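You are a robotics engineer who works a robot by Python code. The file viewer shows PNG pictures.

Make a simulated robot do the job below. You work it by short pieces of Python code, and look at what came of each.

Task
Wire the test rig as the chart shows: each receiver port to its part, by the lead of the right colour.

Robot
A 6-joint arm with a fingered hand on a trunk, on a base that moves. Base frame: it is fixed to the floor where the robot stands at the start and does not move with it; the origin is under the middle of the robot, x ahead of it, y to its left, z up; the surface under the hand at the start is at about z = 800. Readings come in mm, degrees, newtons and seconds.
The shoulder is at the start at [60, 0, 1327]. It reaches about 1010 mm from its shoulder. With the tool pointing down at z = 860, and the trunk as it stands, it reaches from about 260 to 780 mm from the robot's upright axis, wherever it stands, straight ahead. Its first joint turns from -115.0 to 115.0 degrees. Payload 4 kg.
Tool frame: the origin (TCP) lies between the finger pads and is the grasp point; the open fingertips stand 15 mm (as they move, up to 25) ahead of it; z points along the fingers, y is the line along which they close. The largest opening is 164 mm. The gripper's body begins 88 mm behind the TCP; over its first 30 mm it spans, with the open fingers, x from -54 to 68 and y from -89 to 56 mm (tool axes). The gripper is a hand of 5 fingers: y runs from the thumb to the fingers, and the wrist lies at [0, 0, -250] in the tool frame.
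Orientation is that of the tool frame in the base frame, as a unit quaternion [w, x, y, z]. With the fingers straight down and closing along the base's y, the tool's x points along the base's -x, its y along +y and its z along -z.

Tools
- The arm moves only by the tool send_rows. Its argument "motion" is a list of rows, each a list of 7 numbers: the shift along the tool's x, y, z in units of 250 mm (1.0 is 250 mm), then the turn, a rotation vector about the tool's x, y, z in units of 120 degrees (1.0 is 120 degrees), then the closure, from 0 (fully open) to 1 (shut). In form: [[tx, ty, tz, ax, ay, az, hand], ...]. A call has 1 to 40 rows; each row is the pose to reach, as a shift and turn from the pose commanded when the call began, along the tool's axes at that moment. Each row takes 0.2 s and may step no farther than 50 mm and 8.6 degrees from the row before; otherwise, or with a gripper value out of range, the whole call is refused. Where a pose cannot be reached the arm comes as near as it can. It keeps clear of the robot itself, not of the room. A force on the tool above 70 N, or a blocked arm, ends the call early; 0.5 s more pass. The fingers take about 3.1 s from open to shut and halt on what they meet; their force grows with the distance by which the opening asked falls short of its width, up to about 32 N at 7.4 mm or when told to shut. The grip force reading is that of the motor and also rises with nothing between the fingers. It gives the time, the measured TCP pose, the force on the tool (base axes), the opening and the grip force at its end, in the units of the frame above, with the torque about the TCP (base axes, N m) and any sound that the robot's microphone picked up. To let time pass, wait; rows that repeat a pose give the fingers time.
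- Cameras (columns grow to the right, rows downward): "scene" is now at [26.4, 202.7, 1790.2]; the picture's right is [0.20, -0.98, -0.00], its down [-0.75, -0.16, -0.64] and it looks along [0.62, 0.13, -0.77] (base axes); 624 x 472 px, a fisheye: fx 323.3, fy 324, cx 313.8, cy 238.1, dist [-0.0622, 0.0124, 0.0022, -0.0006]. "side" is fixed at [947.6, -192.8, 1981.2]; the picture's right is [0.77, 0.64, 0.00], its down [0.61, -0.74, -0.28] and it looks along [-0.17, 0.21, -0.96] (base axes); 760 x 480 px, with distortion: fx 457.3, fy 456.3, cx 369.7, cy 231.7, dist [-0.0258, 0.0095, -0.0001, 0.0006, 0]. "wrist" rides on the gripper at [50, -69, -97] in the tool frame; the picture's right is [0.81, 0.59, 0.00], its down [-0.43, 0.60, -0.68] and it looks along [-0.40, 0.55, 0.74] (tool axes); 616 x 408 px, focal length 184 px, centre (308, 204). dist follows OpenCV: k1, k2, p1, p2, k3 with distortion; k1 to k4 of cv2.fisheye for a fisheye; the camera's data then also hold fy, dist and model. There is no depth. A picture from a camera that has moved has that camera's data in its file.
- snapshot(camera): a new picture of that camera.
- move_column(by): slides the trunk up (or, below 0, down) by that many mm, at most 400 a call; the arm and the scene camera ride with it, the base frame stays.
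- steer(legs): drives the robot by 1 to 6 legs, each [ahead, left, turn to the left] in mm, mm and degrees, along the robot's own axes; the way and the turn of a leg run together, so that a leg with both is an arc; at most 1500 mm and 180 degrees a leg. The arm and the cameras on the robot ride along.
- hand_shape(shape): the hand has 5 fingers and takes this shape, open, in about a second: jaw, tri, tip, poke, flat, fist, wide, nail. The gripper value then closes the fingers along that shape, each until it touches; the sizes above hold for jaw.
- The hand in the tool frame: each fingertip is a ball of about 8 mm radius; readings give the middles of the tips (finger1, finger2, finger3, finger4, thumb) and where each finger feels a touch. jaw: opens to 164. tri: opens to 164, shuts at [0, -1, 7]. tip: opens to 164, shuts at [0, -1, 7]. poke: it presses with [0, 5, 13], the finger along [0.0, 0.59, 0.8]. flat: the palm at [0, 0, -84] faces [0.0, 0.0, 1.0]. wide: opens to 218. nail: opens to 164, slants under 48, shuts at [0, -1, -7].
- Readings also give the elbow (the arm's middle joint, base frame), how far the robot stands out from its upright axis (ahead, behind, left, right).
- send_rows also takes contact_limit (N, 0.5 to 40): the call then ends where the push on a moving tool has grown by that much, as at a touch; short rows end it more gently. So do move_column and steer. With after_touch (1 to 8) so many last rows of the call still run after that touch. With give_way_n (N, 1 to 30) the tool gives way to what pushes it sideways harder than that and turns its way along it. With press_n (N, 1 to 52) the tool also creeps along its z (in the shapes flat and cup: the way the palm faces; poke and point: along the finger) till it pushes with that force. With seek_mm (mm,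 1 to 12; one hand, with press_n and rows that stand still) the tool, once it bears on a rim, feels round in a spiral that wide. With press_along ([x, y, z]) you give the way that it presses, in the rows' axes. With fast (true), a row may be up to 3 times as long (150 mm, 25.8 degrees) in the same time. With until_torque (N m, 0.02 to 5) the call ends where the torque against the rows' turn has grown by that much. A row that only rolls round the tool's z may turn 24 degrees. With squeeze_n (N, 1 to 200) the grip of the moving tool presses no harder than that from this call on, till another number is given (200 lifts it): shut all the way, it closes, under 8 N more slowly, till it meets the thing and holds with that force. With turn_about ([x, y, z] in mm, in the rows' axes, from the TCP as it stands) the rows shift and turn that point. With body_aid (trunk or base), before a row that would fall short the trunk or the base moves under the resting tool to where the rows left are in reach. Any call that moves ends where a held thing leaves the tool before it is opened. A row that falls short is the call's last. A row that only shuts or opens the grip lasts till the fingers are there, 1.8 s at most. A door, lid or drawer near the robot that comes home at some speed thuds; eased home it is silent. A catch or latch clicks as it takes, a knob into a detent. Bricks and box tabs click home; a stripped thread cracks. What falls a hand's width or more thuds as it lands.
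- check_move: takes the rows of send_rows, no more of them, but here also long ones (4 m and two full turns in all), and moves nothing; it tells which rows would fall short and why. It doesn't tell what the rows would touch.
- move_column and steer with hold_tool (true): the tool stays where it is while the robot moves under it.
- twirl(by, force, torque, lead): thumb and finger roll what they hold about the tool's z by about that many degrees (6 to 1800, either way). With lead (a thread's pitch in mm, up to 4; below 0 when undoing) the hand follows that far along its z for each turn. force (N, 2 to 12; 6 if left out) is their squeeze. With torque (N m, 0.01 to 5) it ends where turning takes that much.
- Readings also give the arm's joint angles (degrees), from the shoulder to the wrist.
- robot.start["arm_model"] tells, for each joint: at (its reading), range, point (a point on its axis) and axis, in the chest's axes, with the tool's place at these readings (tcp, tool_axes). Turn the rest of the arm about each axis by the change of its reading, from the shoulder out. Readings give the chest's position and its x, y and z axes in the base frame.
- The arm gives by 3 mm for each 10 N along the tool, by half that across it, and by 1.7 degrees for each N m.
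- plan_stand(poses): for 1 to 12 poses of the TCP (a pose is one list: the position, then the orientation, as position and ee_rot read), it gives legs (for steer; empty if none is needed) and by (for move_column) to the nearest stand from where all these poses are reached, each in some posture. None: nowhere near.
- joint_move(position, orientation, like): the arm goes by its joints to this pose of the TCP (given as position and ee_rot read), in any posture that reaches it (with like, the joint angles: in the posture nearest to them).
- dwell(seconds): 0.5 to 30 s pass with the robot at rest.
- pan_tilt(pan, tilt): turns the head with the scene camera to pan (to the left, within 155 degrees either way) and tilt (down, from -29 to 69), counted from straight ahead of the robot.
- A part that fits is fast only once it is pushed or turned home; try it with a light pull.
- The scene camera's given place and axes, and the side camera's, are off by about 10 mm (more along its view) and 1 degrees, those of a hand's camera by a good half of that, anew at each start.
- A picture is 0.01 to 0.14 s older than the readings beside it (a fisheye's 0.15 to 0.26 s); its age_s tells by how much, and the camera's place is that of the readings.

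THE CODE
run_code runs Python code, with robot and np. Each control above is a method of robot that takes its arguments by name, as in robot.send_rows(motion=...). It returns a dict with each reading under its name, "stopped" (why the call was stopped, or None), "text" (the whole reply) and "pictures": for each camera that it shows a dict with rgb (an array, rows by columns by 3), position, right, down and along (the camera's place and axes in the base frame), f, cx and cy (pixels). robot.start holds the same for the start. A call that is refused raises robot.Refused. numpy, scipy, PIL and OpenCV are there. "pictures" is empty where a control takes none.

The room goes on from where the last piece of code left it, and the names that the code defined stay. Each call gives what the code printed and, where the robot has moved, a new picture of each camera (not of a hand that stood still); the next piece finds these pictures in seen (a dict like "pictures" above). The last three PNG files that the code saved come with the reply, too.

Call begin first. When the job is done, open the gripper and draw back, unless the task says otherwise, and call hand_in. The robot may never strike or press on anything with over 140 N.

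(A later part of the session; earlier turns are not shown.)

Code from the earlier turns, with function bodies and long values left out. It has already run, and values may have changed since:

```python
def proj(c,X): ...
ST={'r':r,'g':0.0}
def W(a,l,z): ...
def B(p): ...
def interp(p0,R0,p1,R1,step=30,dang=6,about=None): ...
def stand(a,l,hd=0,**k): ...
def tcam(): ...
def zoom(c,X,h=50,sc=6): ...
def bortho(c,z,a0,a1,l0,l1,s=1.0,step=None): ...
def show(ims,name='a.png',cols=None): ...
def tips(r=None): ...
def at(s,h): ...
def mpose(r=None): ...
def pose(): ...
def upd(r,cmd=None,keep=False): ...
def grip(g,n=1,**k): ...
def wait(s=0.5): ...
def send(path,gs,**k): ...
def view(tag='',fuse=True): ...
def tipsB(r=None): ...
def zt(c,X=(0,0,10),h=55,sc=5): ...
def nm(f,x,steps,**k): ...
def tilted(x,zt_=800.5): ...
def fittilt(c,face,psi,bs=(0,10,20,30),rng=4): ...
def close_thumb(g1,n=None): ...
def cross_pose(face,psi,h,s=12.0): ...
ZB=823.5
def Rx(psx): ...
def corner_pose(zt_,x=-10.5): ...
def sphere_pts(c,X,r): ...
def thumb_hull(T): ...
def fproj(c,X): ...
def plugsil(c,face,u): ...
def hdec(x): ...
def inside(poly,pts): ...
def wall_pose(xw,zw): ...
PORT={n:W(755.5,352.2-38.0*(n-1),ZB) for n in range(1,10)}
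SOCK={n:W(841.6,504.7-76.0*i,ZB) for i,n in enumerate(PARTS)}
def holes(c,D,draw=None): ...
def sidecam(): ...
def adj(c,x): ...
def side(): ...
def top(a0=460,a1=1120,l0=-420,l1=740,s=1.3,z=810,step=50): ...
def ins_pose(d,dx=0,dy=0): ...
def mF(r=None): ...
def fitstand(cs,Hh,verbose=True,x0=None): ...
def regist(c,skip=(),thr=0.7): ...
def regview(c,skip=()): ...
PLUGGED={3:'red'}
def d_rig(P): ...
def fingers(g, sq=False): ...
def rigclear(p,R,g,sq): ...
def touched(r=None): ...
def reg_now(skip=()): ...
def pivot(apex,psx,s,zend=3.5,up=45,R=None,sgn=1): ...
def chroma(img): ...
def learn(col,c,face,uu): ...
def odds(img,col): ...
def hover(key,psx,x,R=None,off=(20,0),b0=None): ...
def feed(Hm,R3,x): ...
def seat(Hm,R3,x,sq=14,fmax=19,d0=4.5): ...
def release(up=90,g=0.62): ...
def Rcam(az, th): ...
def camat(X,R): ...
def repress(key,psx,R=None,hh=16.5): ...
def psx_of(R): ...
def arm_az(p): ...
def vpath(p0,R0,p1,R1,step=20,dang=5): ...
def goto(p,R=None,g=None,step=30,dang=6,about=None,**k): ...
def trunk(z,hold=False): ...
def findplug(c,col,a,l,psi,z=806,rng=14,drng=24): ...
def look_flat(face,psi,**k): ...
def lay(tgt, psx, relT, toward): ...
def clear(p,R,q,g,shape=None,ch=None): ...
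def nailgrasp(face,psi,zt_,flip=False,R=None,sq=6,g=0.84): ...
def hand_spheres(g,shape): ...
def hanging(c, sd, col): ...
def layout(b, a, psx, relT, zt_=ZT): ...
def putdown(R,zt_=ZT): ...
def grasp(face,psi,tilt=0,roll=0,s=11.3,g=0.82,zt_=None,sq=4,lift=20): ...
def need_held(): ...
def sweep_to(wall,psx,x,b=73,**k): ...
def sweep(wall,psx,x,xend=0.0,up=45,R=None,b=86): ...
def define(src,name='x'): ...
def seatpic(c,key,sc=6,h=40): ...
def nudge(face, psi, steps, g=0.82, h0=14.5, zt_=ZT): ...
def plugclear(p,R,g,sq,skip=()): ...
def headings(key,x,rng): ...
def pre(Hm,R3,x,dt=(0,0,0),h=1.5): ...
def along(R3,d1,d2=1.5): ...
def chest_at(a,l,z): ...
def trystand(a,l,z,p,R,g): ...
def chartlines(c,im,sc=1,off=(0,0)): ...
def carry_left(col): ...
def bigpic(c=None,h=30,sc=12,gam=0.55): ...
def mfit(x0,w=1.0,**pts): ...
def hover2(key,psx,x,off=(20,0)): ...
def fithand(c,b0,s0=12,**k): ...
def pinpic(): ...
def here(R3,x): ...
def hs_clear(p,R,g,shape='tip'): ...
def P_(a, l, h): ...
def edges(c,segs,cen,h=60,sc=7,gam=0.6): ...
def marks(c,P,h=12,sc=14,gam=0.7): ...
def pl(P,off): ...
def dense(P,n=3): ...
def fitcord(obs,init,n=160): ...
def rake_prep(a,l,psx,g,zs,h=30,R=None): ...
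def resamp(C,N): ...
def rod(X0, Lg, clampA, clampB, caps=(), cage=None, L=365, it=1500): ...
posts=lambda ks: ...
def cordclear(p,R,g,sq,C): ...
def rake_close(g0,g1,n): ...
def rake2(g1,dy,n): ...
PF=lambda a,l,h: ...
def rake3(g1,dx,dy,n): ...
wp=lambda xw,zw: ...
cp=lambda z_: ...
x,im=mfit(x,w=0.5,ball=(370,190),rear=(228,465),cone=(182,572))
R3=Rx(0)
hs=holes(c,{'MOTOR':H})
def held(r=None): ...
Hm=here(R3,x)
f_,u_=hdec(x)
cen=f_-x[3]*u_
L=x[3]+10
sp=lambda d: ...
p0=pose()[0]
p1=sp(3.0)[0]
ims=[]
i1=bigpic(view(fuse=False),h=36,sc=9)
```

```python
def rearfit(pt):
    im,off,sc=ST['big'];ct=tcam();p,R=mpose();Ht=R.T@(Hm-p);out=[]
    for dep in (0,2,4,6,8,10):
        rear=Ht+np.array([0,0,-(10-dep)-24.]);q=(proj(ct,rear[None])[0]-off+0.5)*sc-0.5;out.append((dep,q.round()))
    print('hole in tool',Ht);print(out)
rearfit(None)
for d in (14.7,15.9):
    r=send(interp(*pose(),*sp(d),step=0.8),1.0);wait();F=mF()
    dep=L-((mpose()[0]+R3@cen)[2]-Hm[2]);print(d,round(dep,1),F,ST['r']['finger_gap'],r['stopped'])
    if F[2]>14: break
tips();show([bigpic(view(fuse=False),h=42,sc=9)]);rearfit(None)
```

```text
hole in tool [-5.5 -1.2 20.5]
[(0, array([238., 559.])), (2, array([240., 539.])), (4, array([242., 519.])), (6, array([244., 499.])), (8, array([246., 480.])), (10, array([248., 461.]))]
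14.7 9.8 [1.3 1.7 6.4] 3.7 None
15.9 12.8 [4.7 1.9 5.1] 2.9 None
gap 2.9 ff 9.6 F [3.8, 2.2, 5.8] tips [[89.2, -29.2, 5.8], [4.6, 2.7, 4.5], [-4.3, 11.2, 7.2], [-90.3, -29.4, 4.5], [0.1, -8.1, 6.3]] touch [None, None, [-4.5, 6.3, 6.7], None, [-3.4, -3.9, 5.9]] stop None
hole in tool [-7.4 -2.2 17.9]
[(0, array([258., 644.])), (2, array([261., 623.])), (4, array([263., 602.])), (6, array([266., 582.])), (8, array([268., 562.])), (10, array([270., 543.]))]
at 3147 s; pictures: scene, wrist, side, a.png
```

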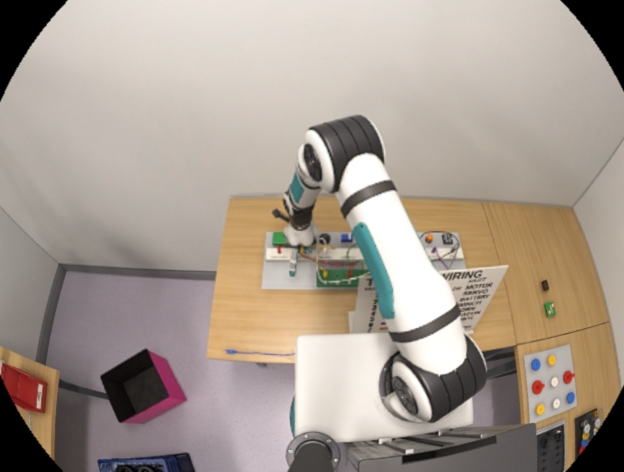

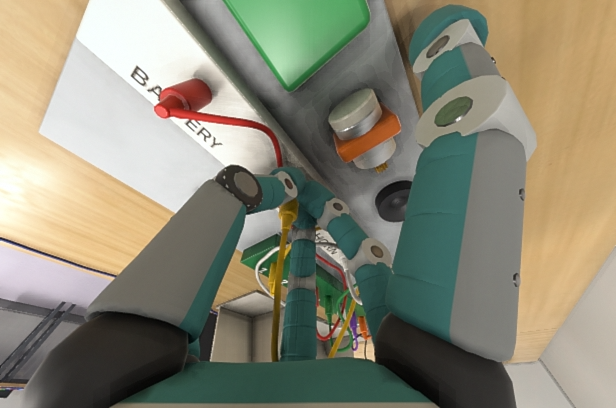

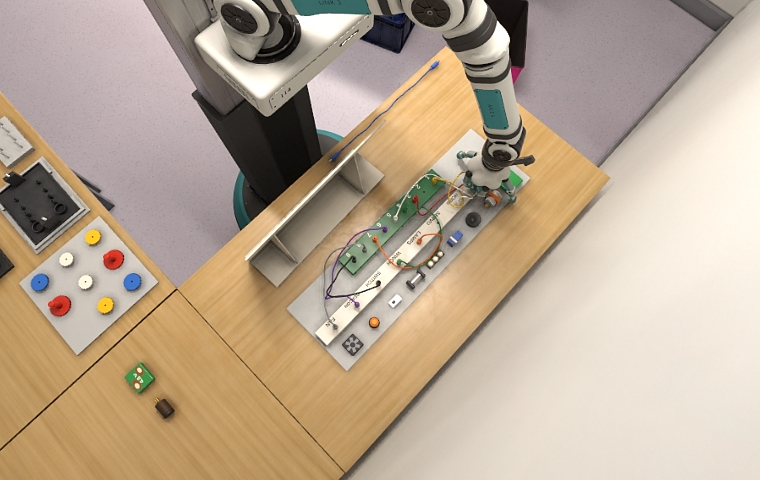

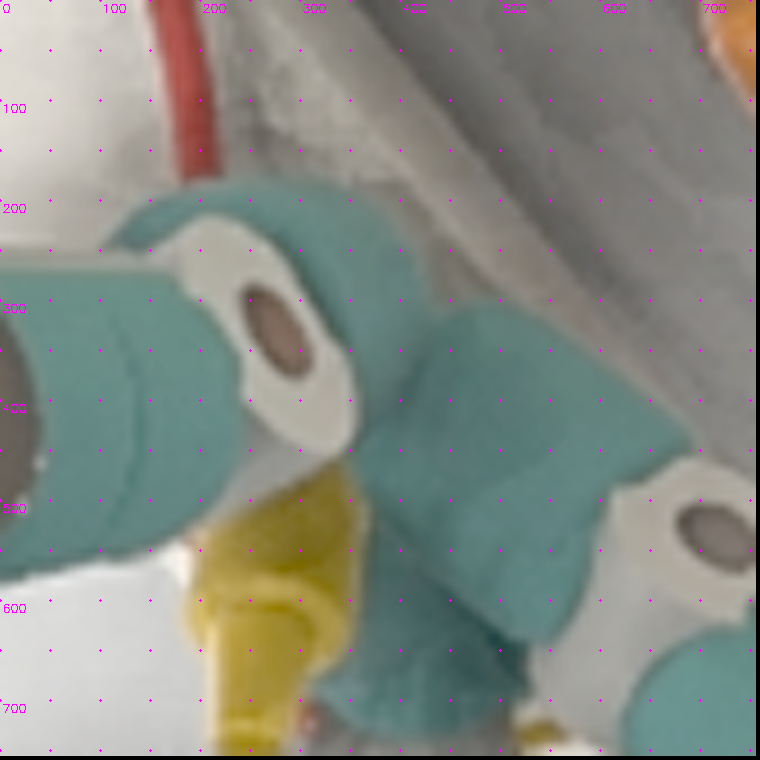

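```python
p,_=pose();pm,_=mpose();print(R3.T@(pm-p))
```

```text
[ 3.9  1.9 -3.1]
at 3147 s; pictures: none, as the robot has not moved
```

```python
Hc=hs['MOTOR'][0]*0.7+Hm*0.3
G=Hc+[0,0,19]-R3@np.array([0,-0.7,6.3])
p,_=pose();print(R3.T@(G-p))
p1=p+[0,0,3.0]
send([(p1,R3)],1.0)
path=[(p1+(G-p1)*np.array([1,1,t]),R3) for t in (0.1,0.3,0.7,1.0)]
r=send(path,[0.87,0.87,0.87,0.87],squeeze_n=200)
c=view(fuse=False);i1=bigpic(c,h=42,sc=7);tips()
grip(1.0,3,squeeze_n=5);wait();tips();i2=bigpic(view(fuse=False),h=42,sc=7);show([i1,i2])
```

```text
[ -3.9   1.2 -10.5]
gap 22.6 ff 0.1 F [0.7, -0.3, 0.7] tips [[113.2, -37.2, -11.3], [10.7, 15.2, 7.5], [-11.5, 15.5, 5.8], [-113.7, -37.7, -11.8], [0.6, -19.0, 6.2]] touch None stop None
gap 8.3 ff 3.6 F [0.1, 1.2, -0.6] tips [[100.5, -31.4, -0.8], [6.9, 7.7, 6.7], [-7.5, 10.7, 6.9], [-99.8, -32.8, -1.6], [0.4, -13.1, 7.1]] touch [None, [1.0, 3.2, 7.3], [-5.3, 3.6, 4.8], None, [-0.3, -7.9, 6.8]] stop None
at 3151 s; pictures: scene, wrist, side, a.png
```

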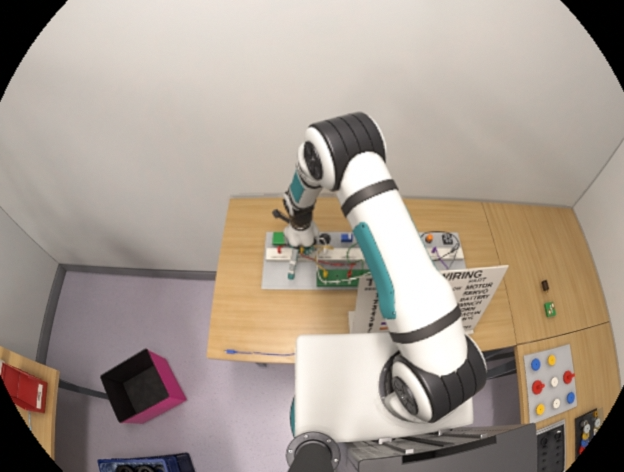

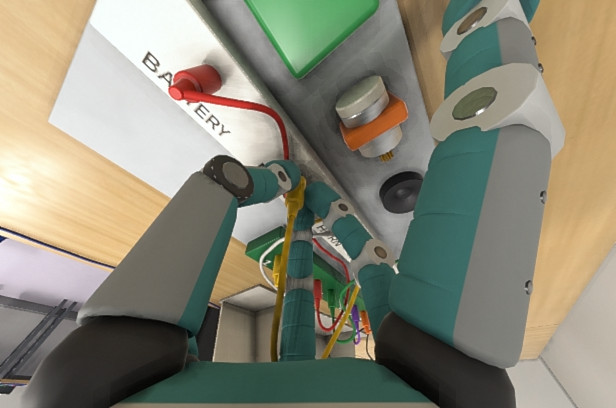

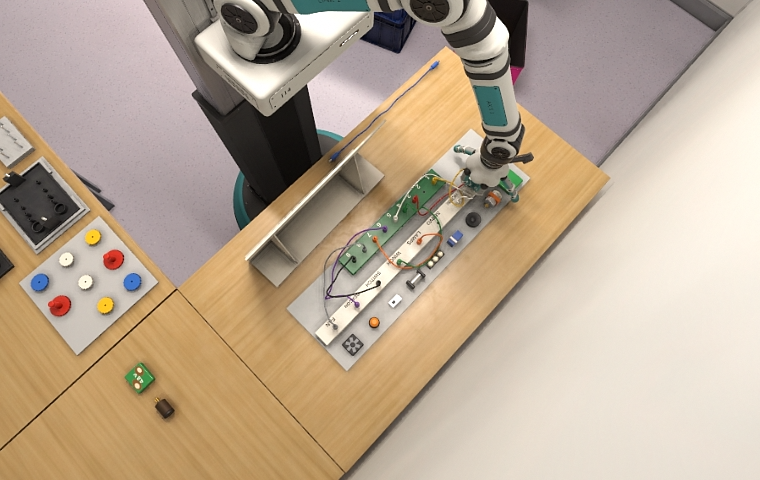

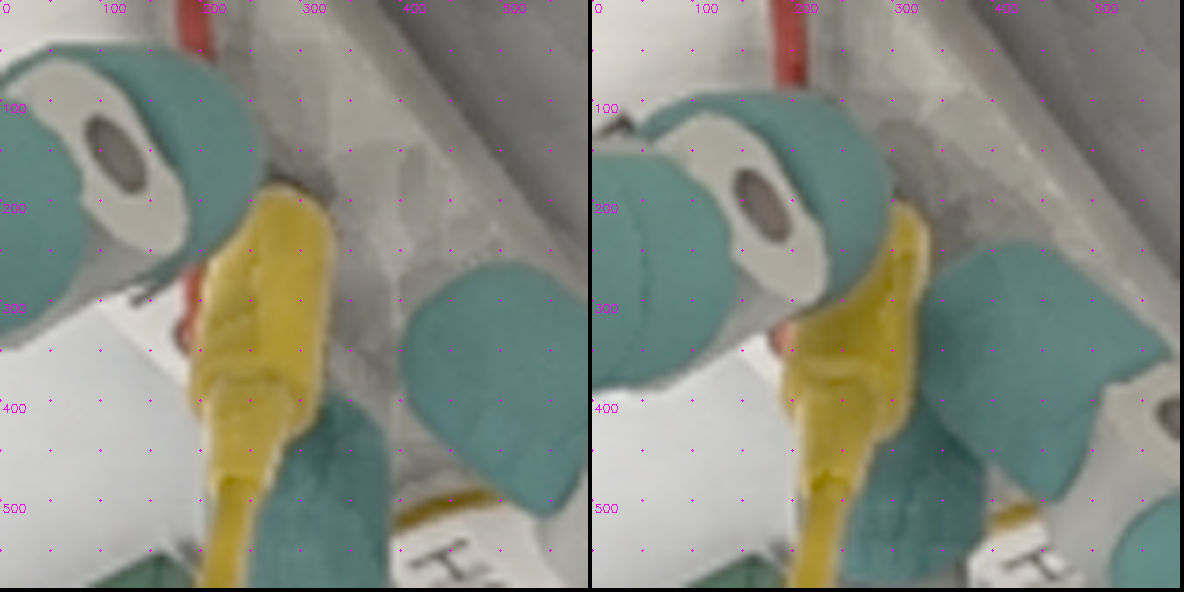

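```python
G2=G+R3@np.array([-2.8,0,0])
r=send([(G,R3),(G2,R3),(G2,R3),(G2,R3)],0.89,squeeze_n=200)
grip(1.0,3,squeeze_n=5);wait();tips();i1=bigpic(view(fuse=False),h=42,sc=7)
r=send(interp(*pose(),G,R3,step=0.8),1.0);wait();tips();i2=bigpic(view(fuse=False),h=42,sc=7);show([i1,i2])
```

```text
gap 7.7 ff 4.3 F [0.2, 1.7, 0.0] tips [[99.9, -31.9, -1.5], [6.7, 10.2, 7.6], [-6.3, 8.8, 5.6], [-104.5, -33.9, -2.9], [0.0, -13.0, 7.1]] touch [None, [2.9, 5.4, 7.1], [-3.0, 4.4, 5.9], None, [1.0, -7.3, 7.3]] stop None
gap 7.5 ff 5.0 F [-1.1, 0.6, -1.2] tips [[93.4, -29.7, 4.3], [6.7, 10.2, 7.6], [-7.5, 9.6, 6.6], [-94.2, -30.8, 2.5], [-0.2, -11.2, 6.8]] touch [None, [3.1, 5.1, 6.4], [-3.7, 5.3, 5.6], None, [1.1, -8.0, 7.0]] stop None
at 3156 s; pictures: scene, wrist, side, a.png
```

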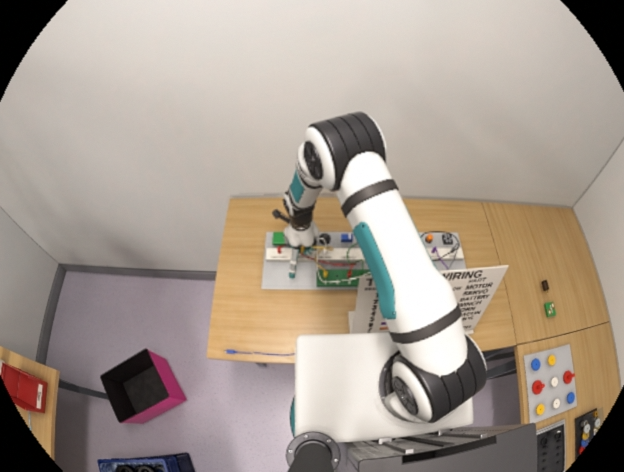

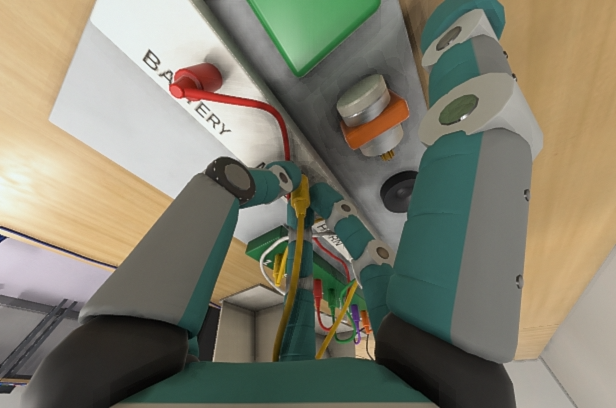

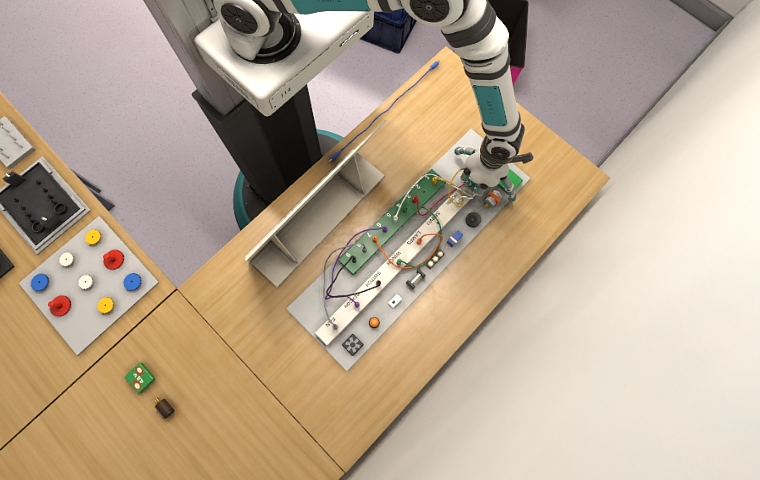

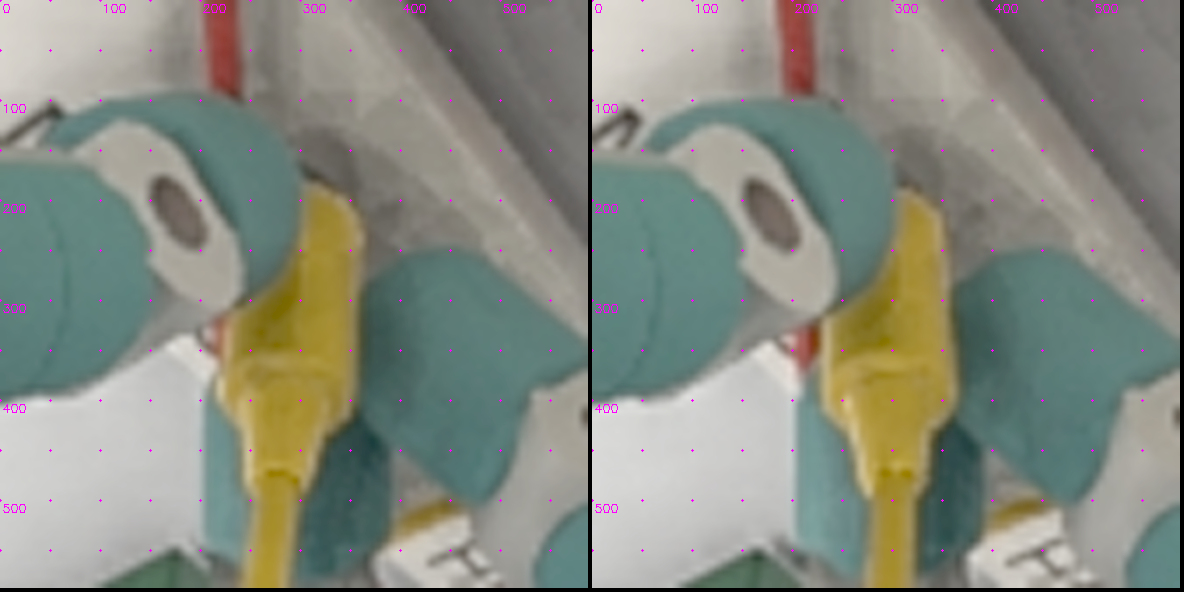

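```python
def pushhome(G,R3,fmax=19,dmax=20):
    grip(1.0,2,squeeze_n=14);wait();tips();d=0;z0=mpose()[0][2]
    while d<dmax:
        d+=1.5;r=send(interp(*pose(),G-[0,0,d],R3,step=0.8),1.0);wait();F=mF();print(f'  d {d:.1f} sank {z0-mpose()[0][2]:.1f} F {F} gap {ST["r"]["finger_gap"]}',r['stopped'] or '')
        if F[2]>fmax or r['stopped']: break
    for i in range(6):
        F=mF()[2]
        if F<1.5: break
        d-=max(0.8,F*0.42);send(interp(*pose(),G-[0,0,d],R3,step=1.5),1.0);wait()
    print('unloaded sank',round(z0-mpose()[0][2],1),mF())
G3=G+R3@np.array([-0.8,0,0]);send(interp(*pose(),G3,R3,step=0.8),1.0)
pushhome(G3,R3);tips();show([bigpic(view(fuse=False),h=42,sc=7)])
```

```text
gap 7.0 ff 14.8 F [0.0, 1.7, -1.1] tips [[89.3, -28.8, 5.2], [6.7, 10.2, 7.6], [-6.7, 9.1, 6.2], [-89.2, -29.5, 5.8], [-0.2, -11.2, 6.8]] touch [None, [4.2, 5.1, 7.7], [-3.3, 4.7, 6.2], None, [-0.1, -6.9, 6.7]] stop None
  d 1.5 sank 0.5 F [-0.2  1.1  2.6] gap 7.0 
  d 3.0 sank 0.5 F [-0.3  0.9  4.7] gap 7.0 
  d 4.5 sank 1.1 F [-1.3  0.7  7.2] gap 7.3 
  d 6.0 sank 1.3 F [-1.   2.   7.8] gap 7.3 
  d 7.5 sank 2.5 F [-1.9  2.  10.5] gap 7.4 
  d 9.0 sank 4.8 F [-1.2  2.9  8.2] gap 7.4 
  d 10.5 sank 5.3 F [-1.8  2.4  8.8] gap 7.4 
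  d 12.0 sank 5.8 F [-1.   2.2 11.3] gap 7.4 
  d 13.5 sank 6.7 F [-1.9  2.2 16.6] gap 7.5 
  d 15.0 sank 6.8 F [-2.1  1.5 17.3] gap 7.5 
  d 16.5 sank 7.1 F [-2.8  0.9 21.6] gap 7.6 
unloaded sank 5.5 [0.2 3.4 0.2]
gap 7.6 ff 13.9 F [0.1, 3.5, 0.2] tips [[89.3, -28.8, 5.2], [5.9, 10.6, 7.2], [-6.6, 8.3, 6.2], [-89.2, -29.5, 5.8], [-0.1, -12.4, 6.6]] touch [None, [3.1, 5.8, 5.7], [-4.5, 4.0, 5.6], None, [-0.2, -7.9, 7.3]] stop None
at 3173 s; pictures: scene, wrist, side, a.png
```

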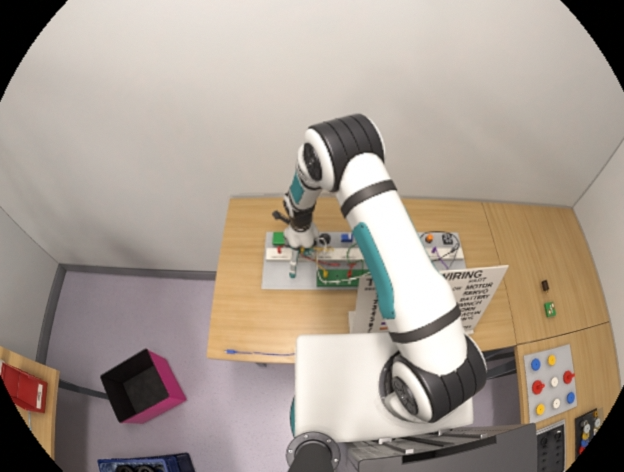

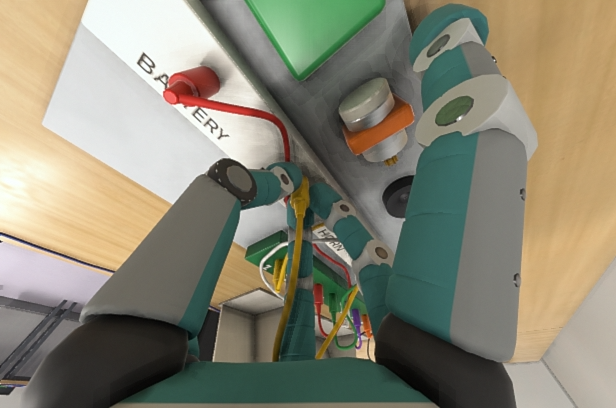

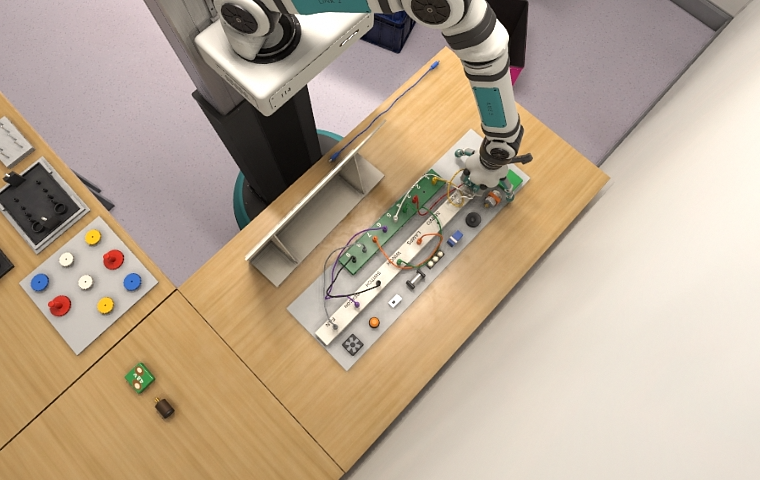

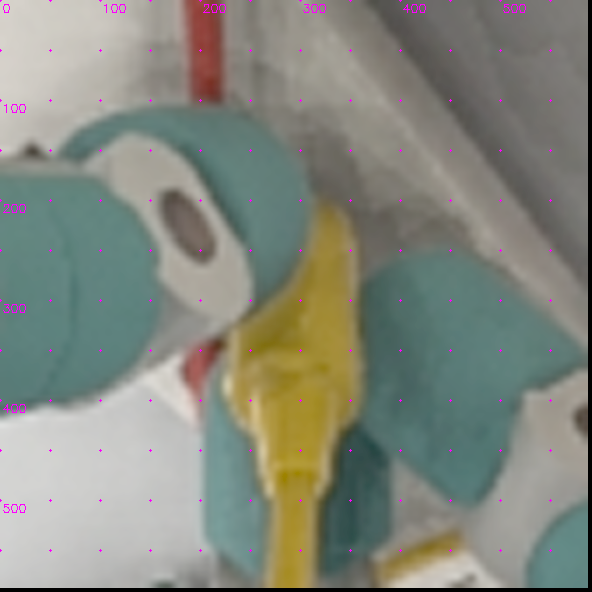

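```python
PLUGGED['MOTOR']='yellow'
c=release(up=60,g=0.72);wait();c2=view(fuse=False)
show(seatpic(c,'MOTOR')+[c2['rgb']])
```

```text
at 3178 s; pictures: scene, wrist, side, a.png
```

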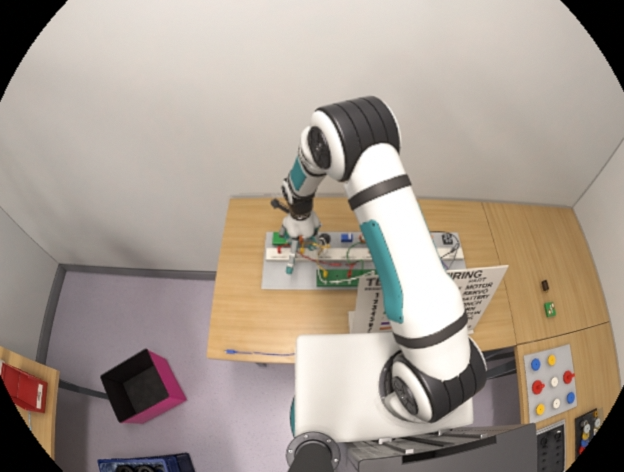

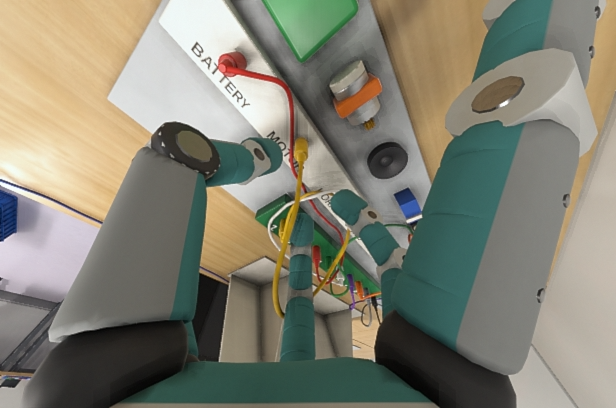

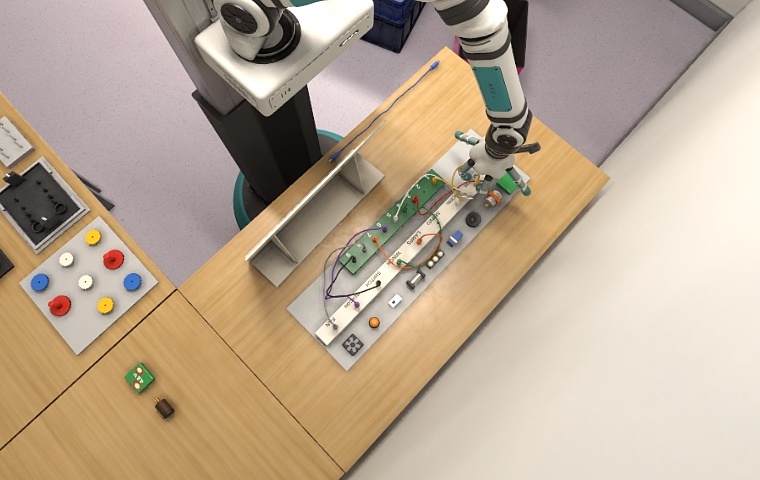

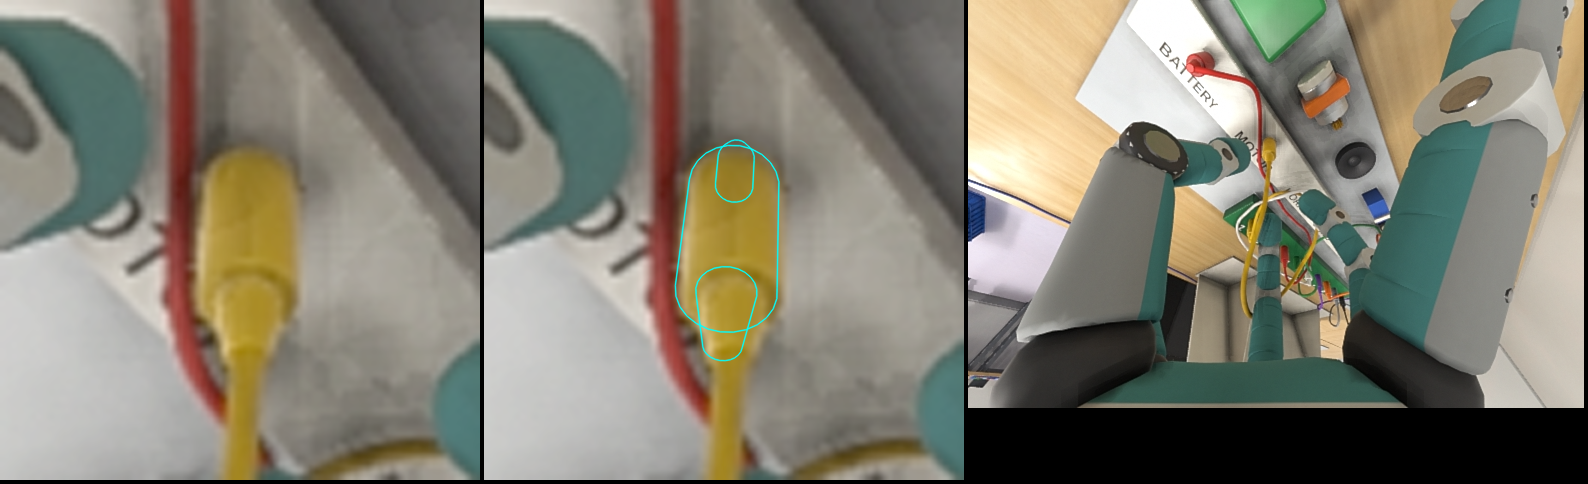

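```python
p,R=pose();r=goto(p+[0,0,50],R,step=8,contact_limit=3);wait();c1=view(fuse=False)
r=goto(p+[0,0,110],R,step=8,contact_limit=3);wait();c2=view(fuse=False);print(mF())
show([c1['rgb'],c2['rgb']])
```

```text
[-0.1  0.1 -0.2]
at 3185 s; pictures: scene, wrist, side, a.png
```

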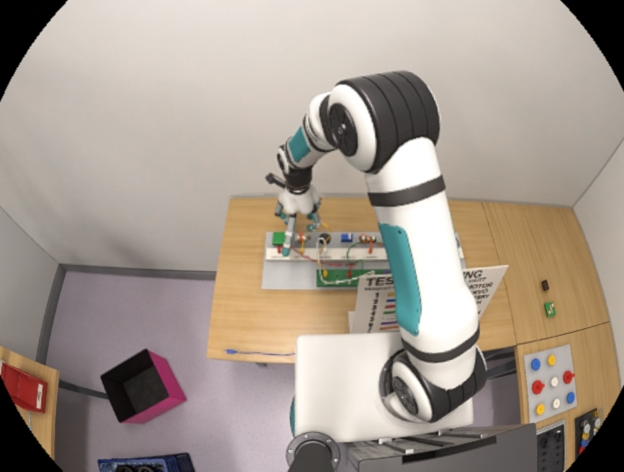

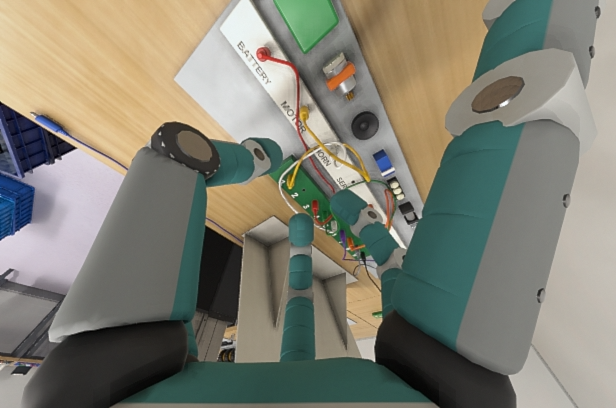

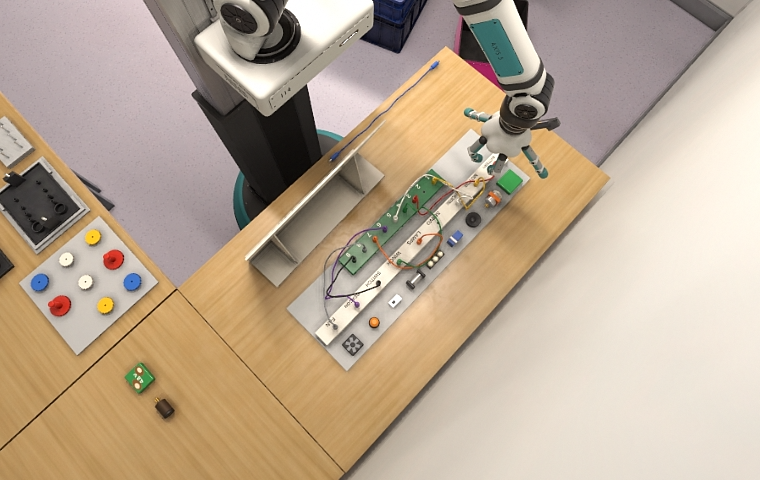

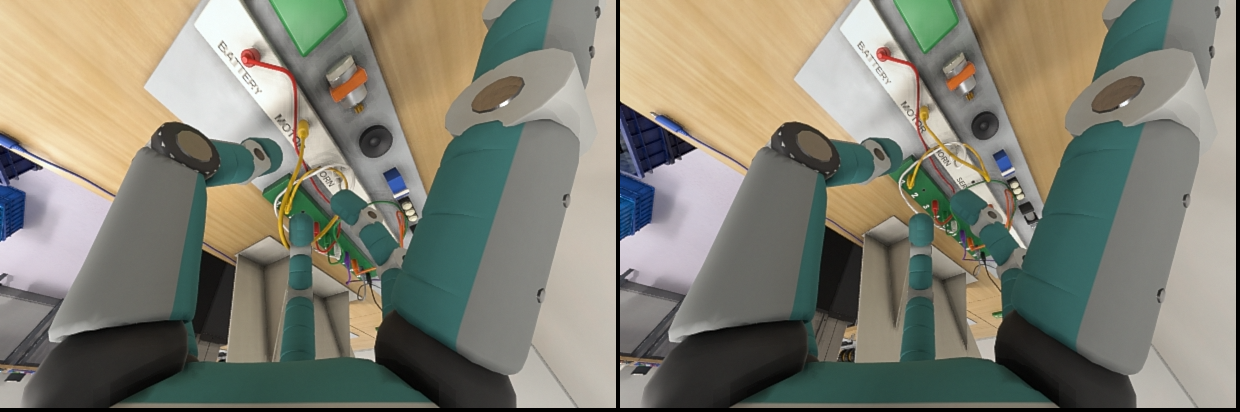

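```python
im=top(460,980,100,740,s=2.0,z=806)
show([im])
```

```text
at 3185 s; pictures: a.png
```

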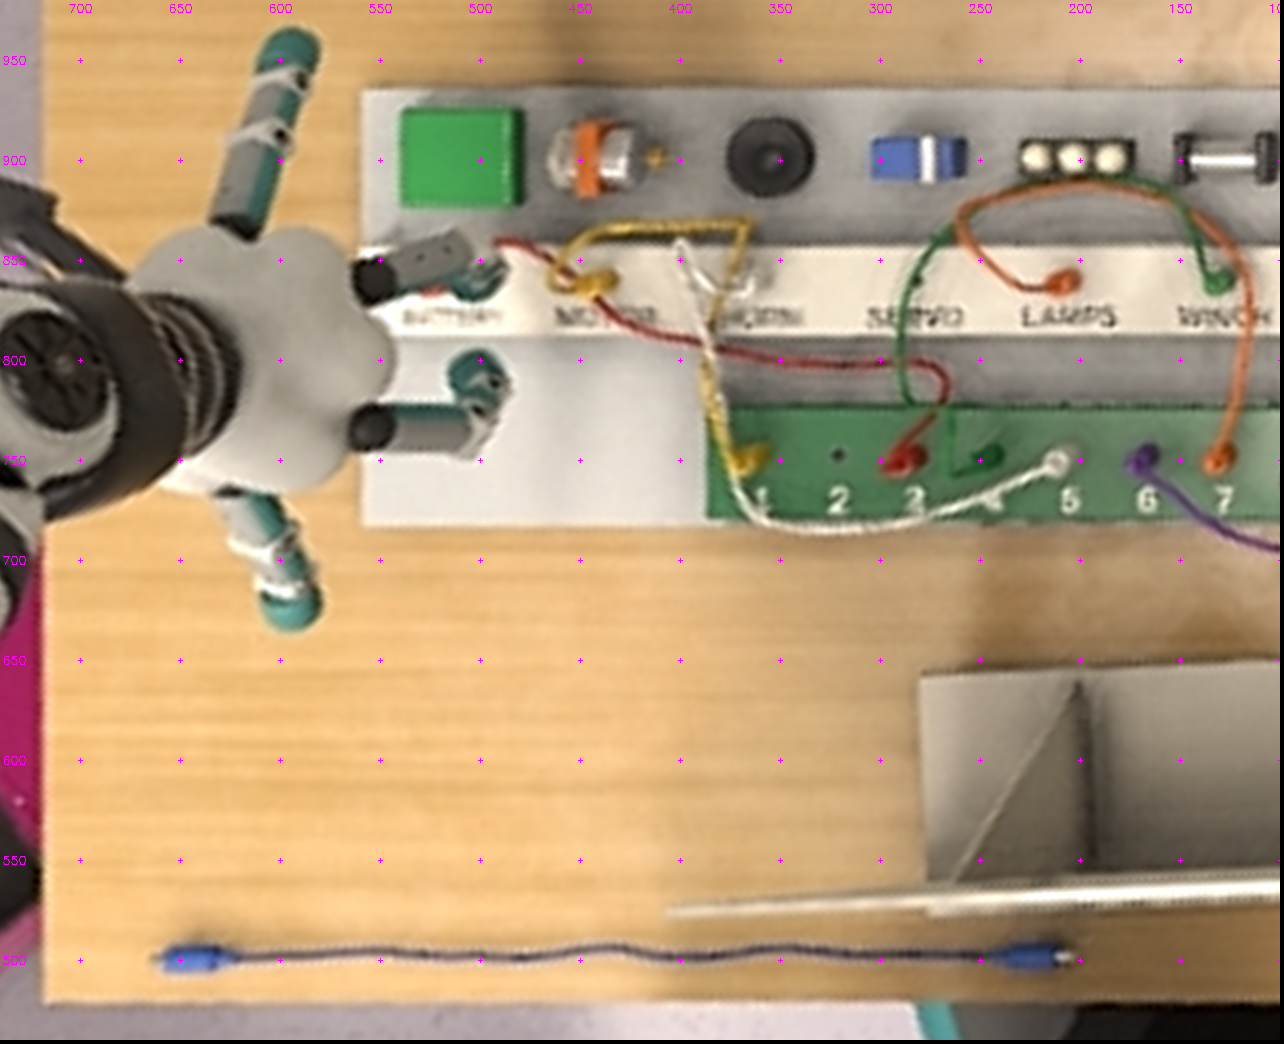

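```python
xx=np.array([78,0,0,12.5,0.])
def heads(key,extra=()):
    for e in extra: PLUGGED[e]='blue'
    f_,u_=hdec(xx);cen=f_-xx[3]*u_;out=[]
    for psx in range(0,360,10):
        R3=Rx(psx);p=(PORT|SOCK)[key]+[0,0,min(xx[3],14)-1]-R3@cen
        pc=min(plugclear(p,R3,g,g==1,(key,)) for g in (1,0.8));sp_=rigclear(p,R3,1,True)[1]
        if min(pc,sp_)>0: out.append(f'{psx}:{pc:.0f}/{sp_:.0f}')
    for e in extra: PLUGGED.pop(e)
    print(key,extra,' '.join(out))
heads('SERVO');heads('SERVO',(2,));heads(2);heads(2,('SERVO',))
```

```text
SERVO () 0:15/6 10:1/1 30:4/4 70:6/6 80:8/6 90:18/6 100:8/6 110:6/6 130:3/6 140:17/6 150:8/6 170:0/0 220:13/9 230:20/6 240:13/6 250:6/6 260:8/6 270:18/7 280:8/6 290:6/6 300:13/6 310:20/9 320:17/9 350:13/6
SERVO (2,) 10:1/1 30:4/4 70:6/6 80:8/6 90:18/6 100:8/6 110:6/6 130:0/1 150:3/3 170:0/0 220:13/9 230:20/6 240:13/6 250:6/6 260:8/6 270:18/7 280:8/6 290:6/6 300:13/6 310:20/9 320:17/9
2 () 60:0/23 70:6/22 80:11/11 90:16/6 100:1/6 120:0/6 240:0/6 260:1/6 270:16/7 280:11/12 290:6/6 300:0/6
2 ('SERVO',) 60:0/23 70:6/22 80:11/11 90:16/6 100:1/6 120:0/6 240:0/6 260:1/6 270:16/7 280:11/12 290:6/6 300:0/6
    m,e,j,q=check(path,g);minc=np.minimum(minc,ST.get('minc') or (99,99,99))
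    if not force and (e>5e-3 or j>35 or (m<np.array(minc)).any()):
        raise RuntimeError(f'path not ok: clear {m} err {e:.4f} jump {j:.0f} q {q}')
    r=send(path,g,**k)
    if not r['stopped']:
        d=np.linalg.norm(mpose()[0]-pose()[0]);da=np.degrees(Rot.from_matrix(mpose()[1].T@pose()[1]).magnitude())
        if d>6 or da>2.5: print('OFF by',round(d,1),round(da,1),r['text'][-300:])
    return r
at 3185 s; pictures: none, as the robot has not moved
```

```python
R=Rx(90);H=SOCK['SERVO']
goto(W(820,400,1010),R,step=25,dang=8,g=0.72)
goto(H+[0,0,150]-R@np.array([10,0,0]),R,step=20)
goto(H+[0,0,95]-R@np.array([25,-10,0]),R,step=10,contact_limit=3);wait();cA=reg_now()
goto(H+[0,0,95]-R@np.array([-30,-20,0]),R,step=10,contact_limit=3);wait();cB=regview(view(),list(PLUGGED))
ims=[]
for c in (cA,cB):
    im,off=zoom(c,H,45,7);im=np.clip(255*(im/255.)**0.7,0,255).astype(np.uint8);ims.append(im)
show(ims)
```

```text
reg None
at 3196 s; pictures: scene, wrist, side, a.png
```

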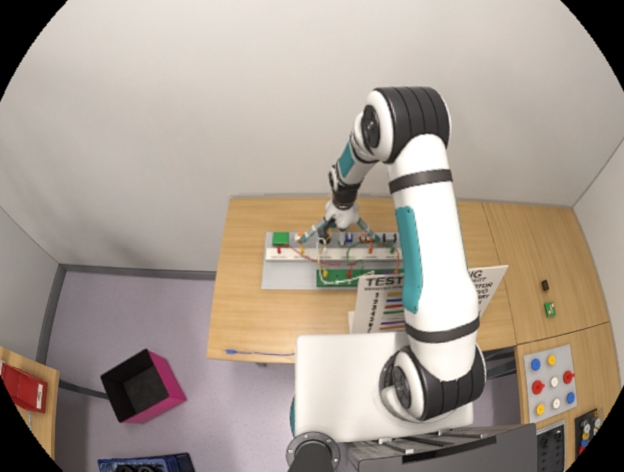

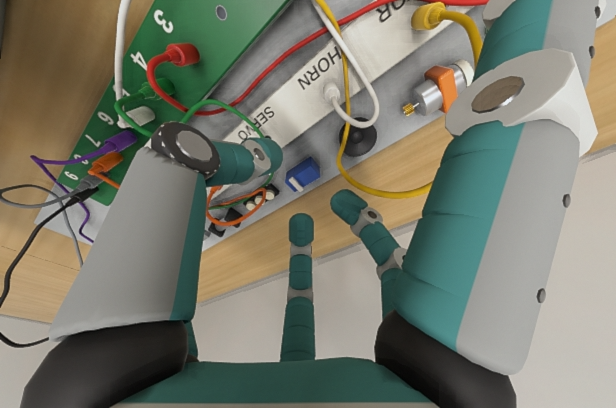

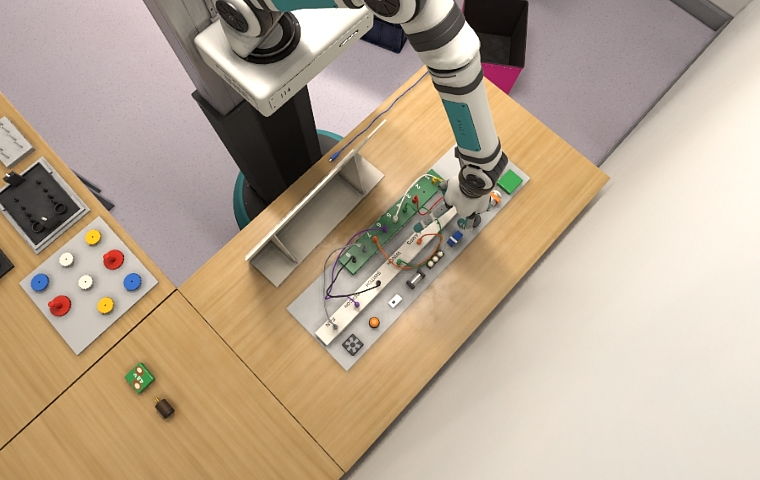

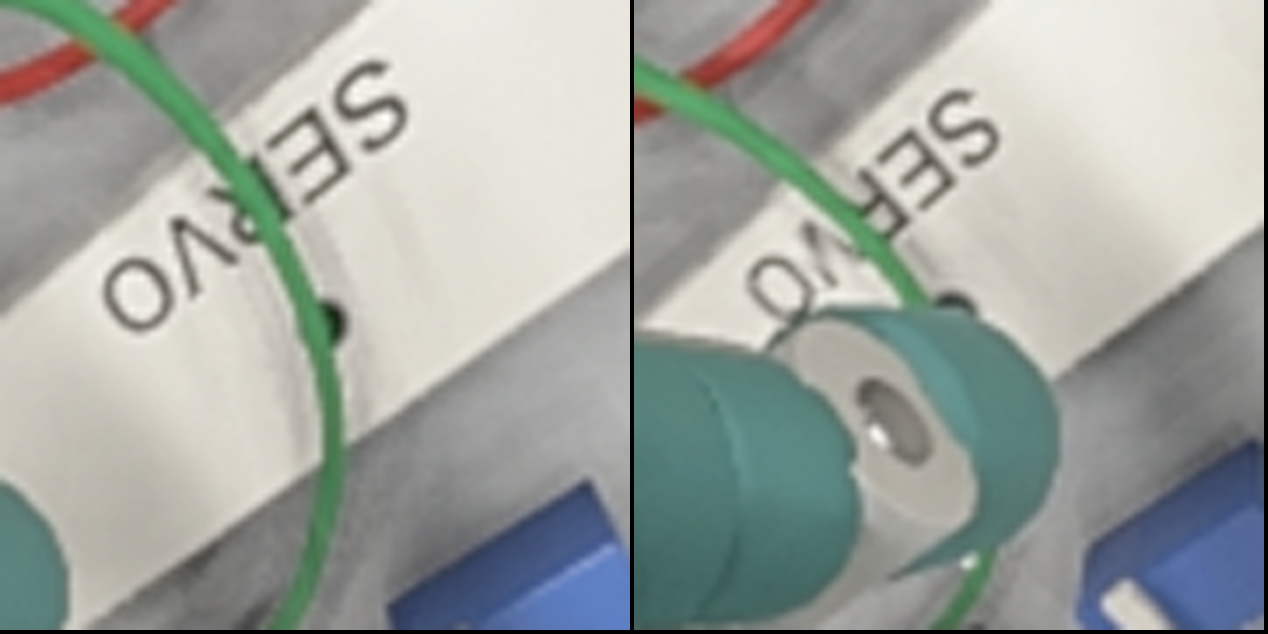

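```python
goto(H+[0,0,95]-R@np.array([95,-20,0]),R,step=12,contact_limit=3);wait();cC=regview(view(),list(PLUGGED))
ims=[bortho(c,ZB,790,890,230,330,s=5,step=10) for c in (cA,cB,cC)]
show(ims)
for c in (cA,cB,cC): print(B(c['position']))
```

```text
[ 789.7  303.  1011.3]
[ 802.   358.1 1012. ]
[ 800.   232.6 1011.2]
at 3202 s; pictures: scene, wrist, side, a.png
```

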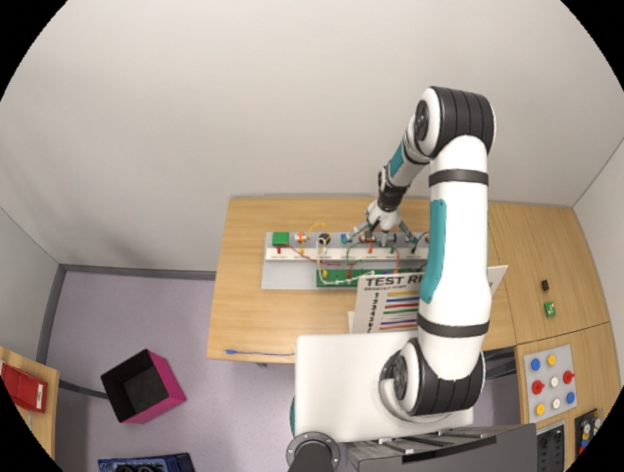

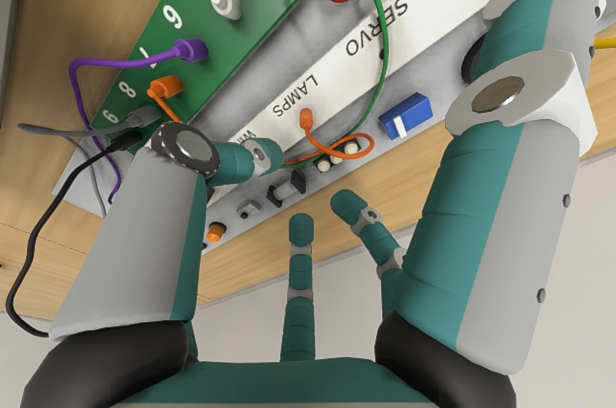

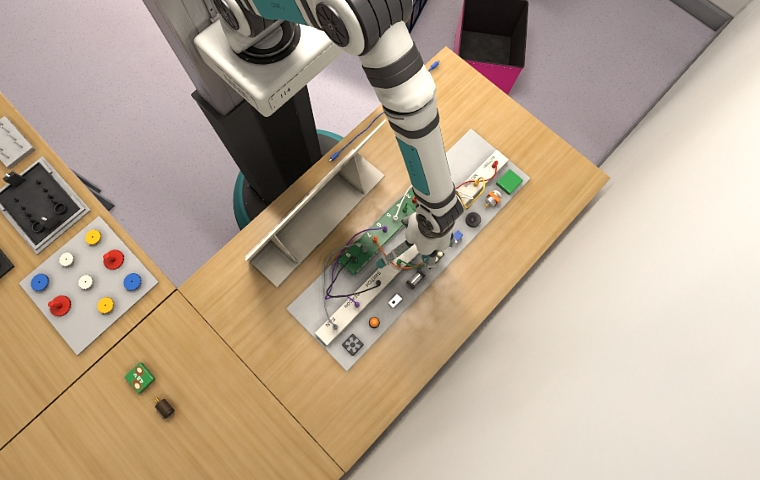

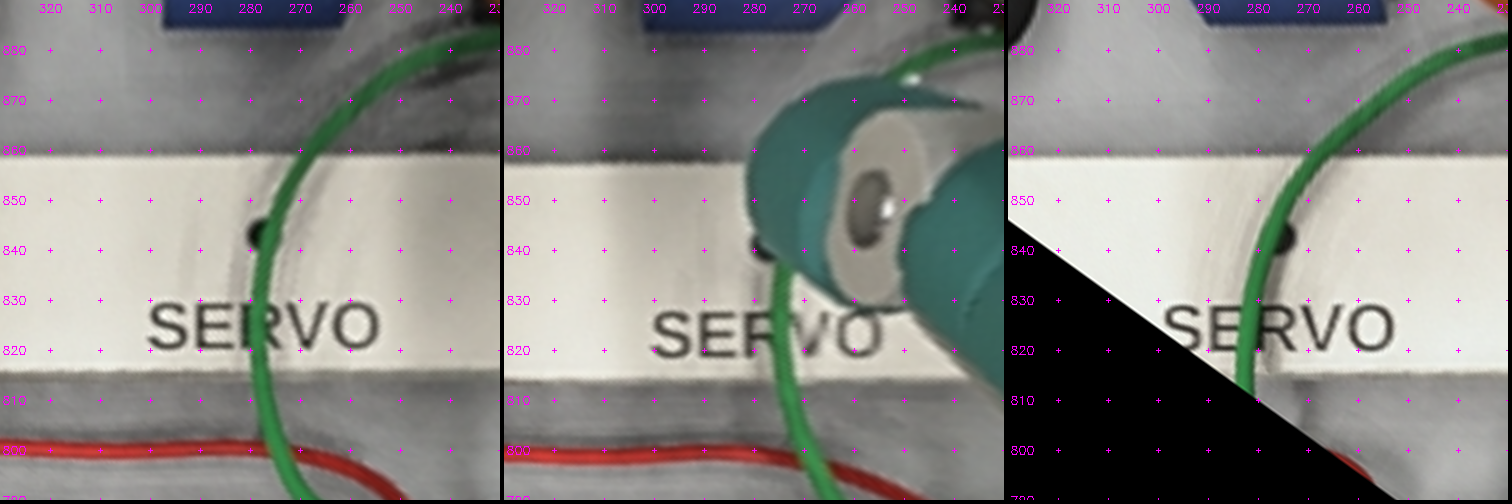

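```python
goto(W(800,260,1060),Rx(90),step=25)
goto(W(700,470,1050),Rx(90),step=30)
goto(W(620,500,1030),Rx(90),step=30)
stand(301,400,hold_tool=True)
ST['col']='blue'
# where would the trailing plug go?
def tract(path,q,L=417):
    q=np.array(q,float);out=[]
    for A,Bq in zip(path[:-1],path[1:]):
        for t in np.linspace(0,1,60):
            p=np.array(A)*(1-t)+np.array(Bq)*t;d=np.linalg.norm(p-q)
            if d>L: q=p+(q-p)*L/d
        out.append(q.round())
    return out
print(tract([(502,643),(505,745),(600,800),(750,810),(880,760)],(502,226)))
show([top(460,760,160,740,s=2.0,z=806)])
```

```text
stand [302.2 346.4] 1.2000000000000002 None
[array([502., 328.]), array([510., 393.]), array([536., 452.]), array([566., 486.])]
at 3210 s; pictures: scene, wrist, side, a.png
```

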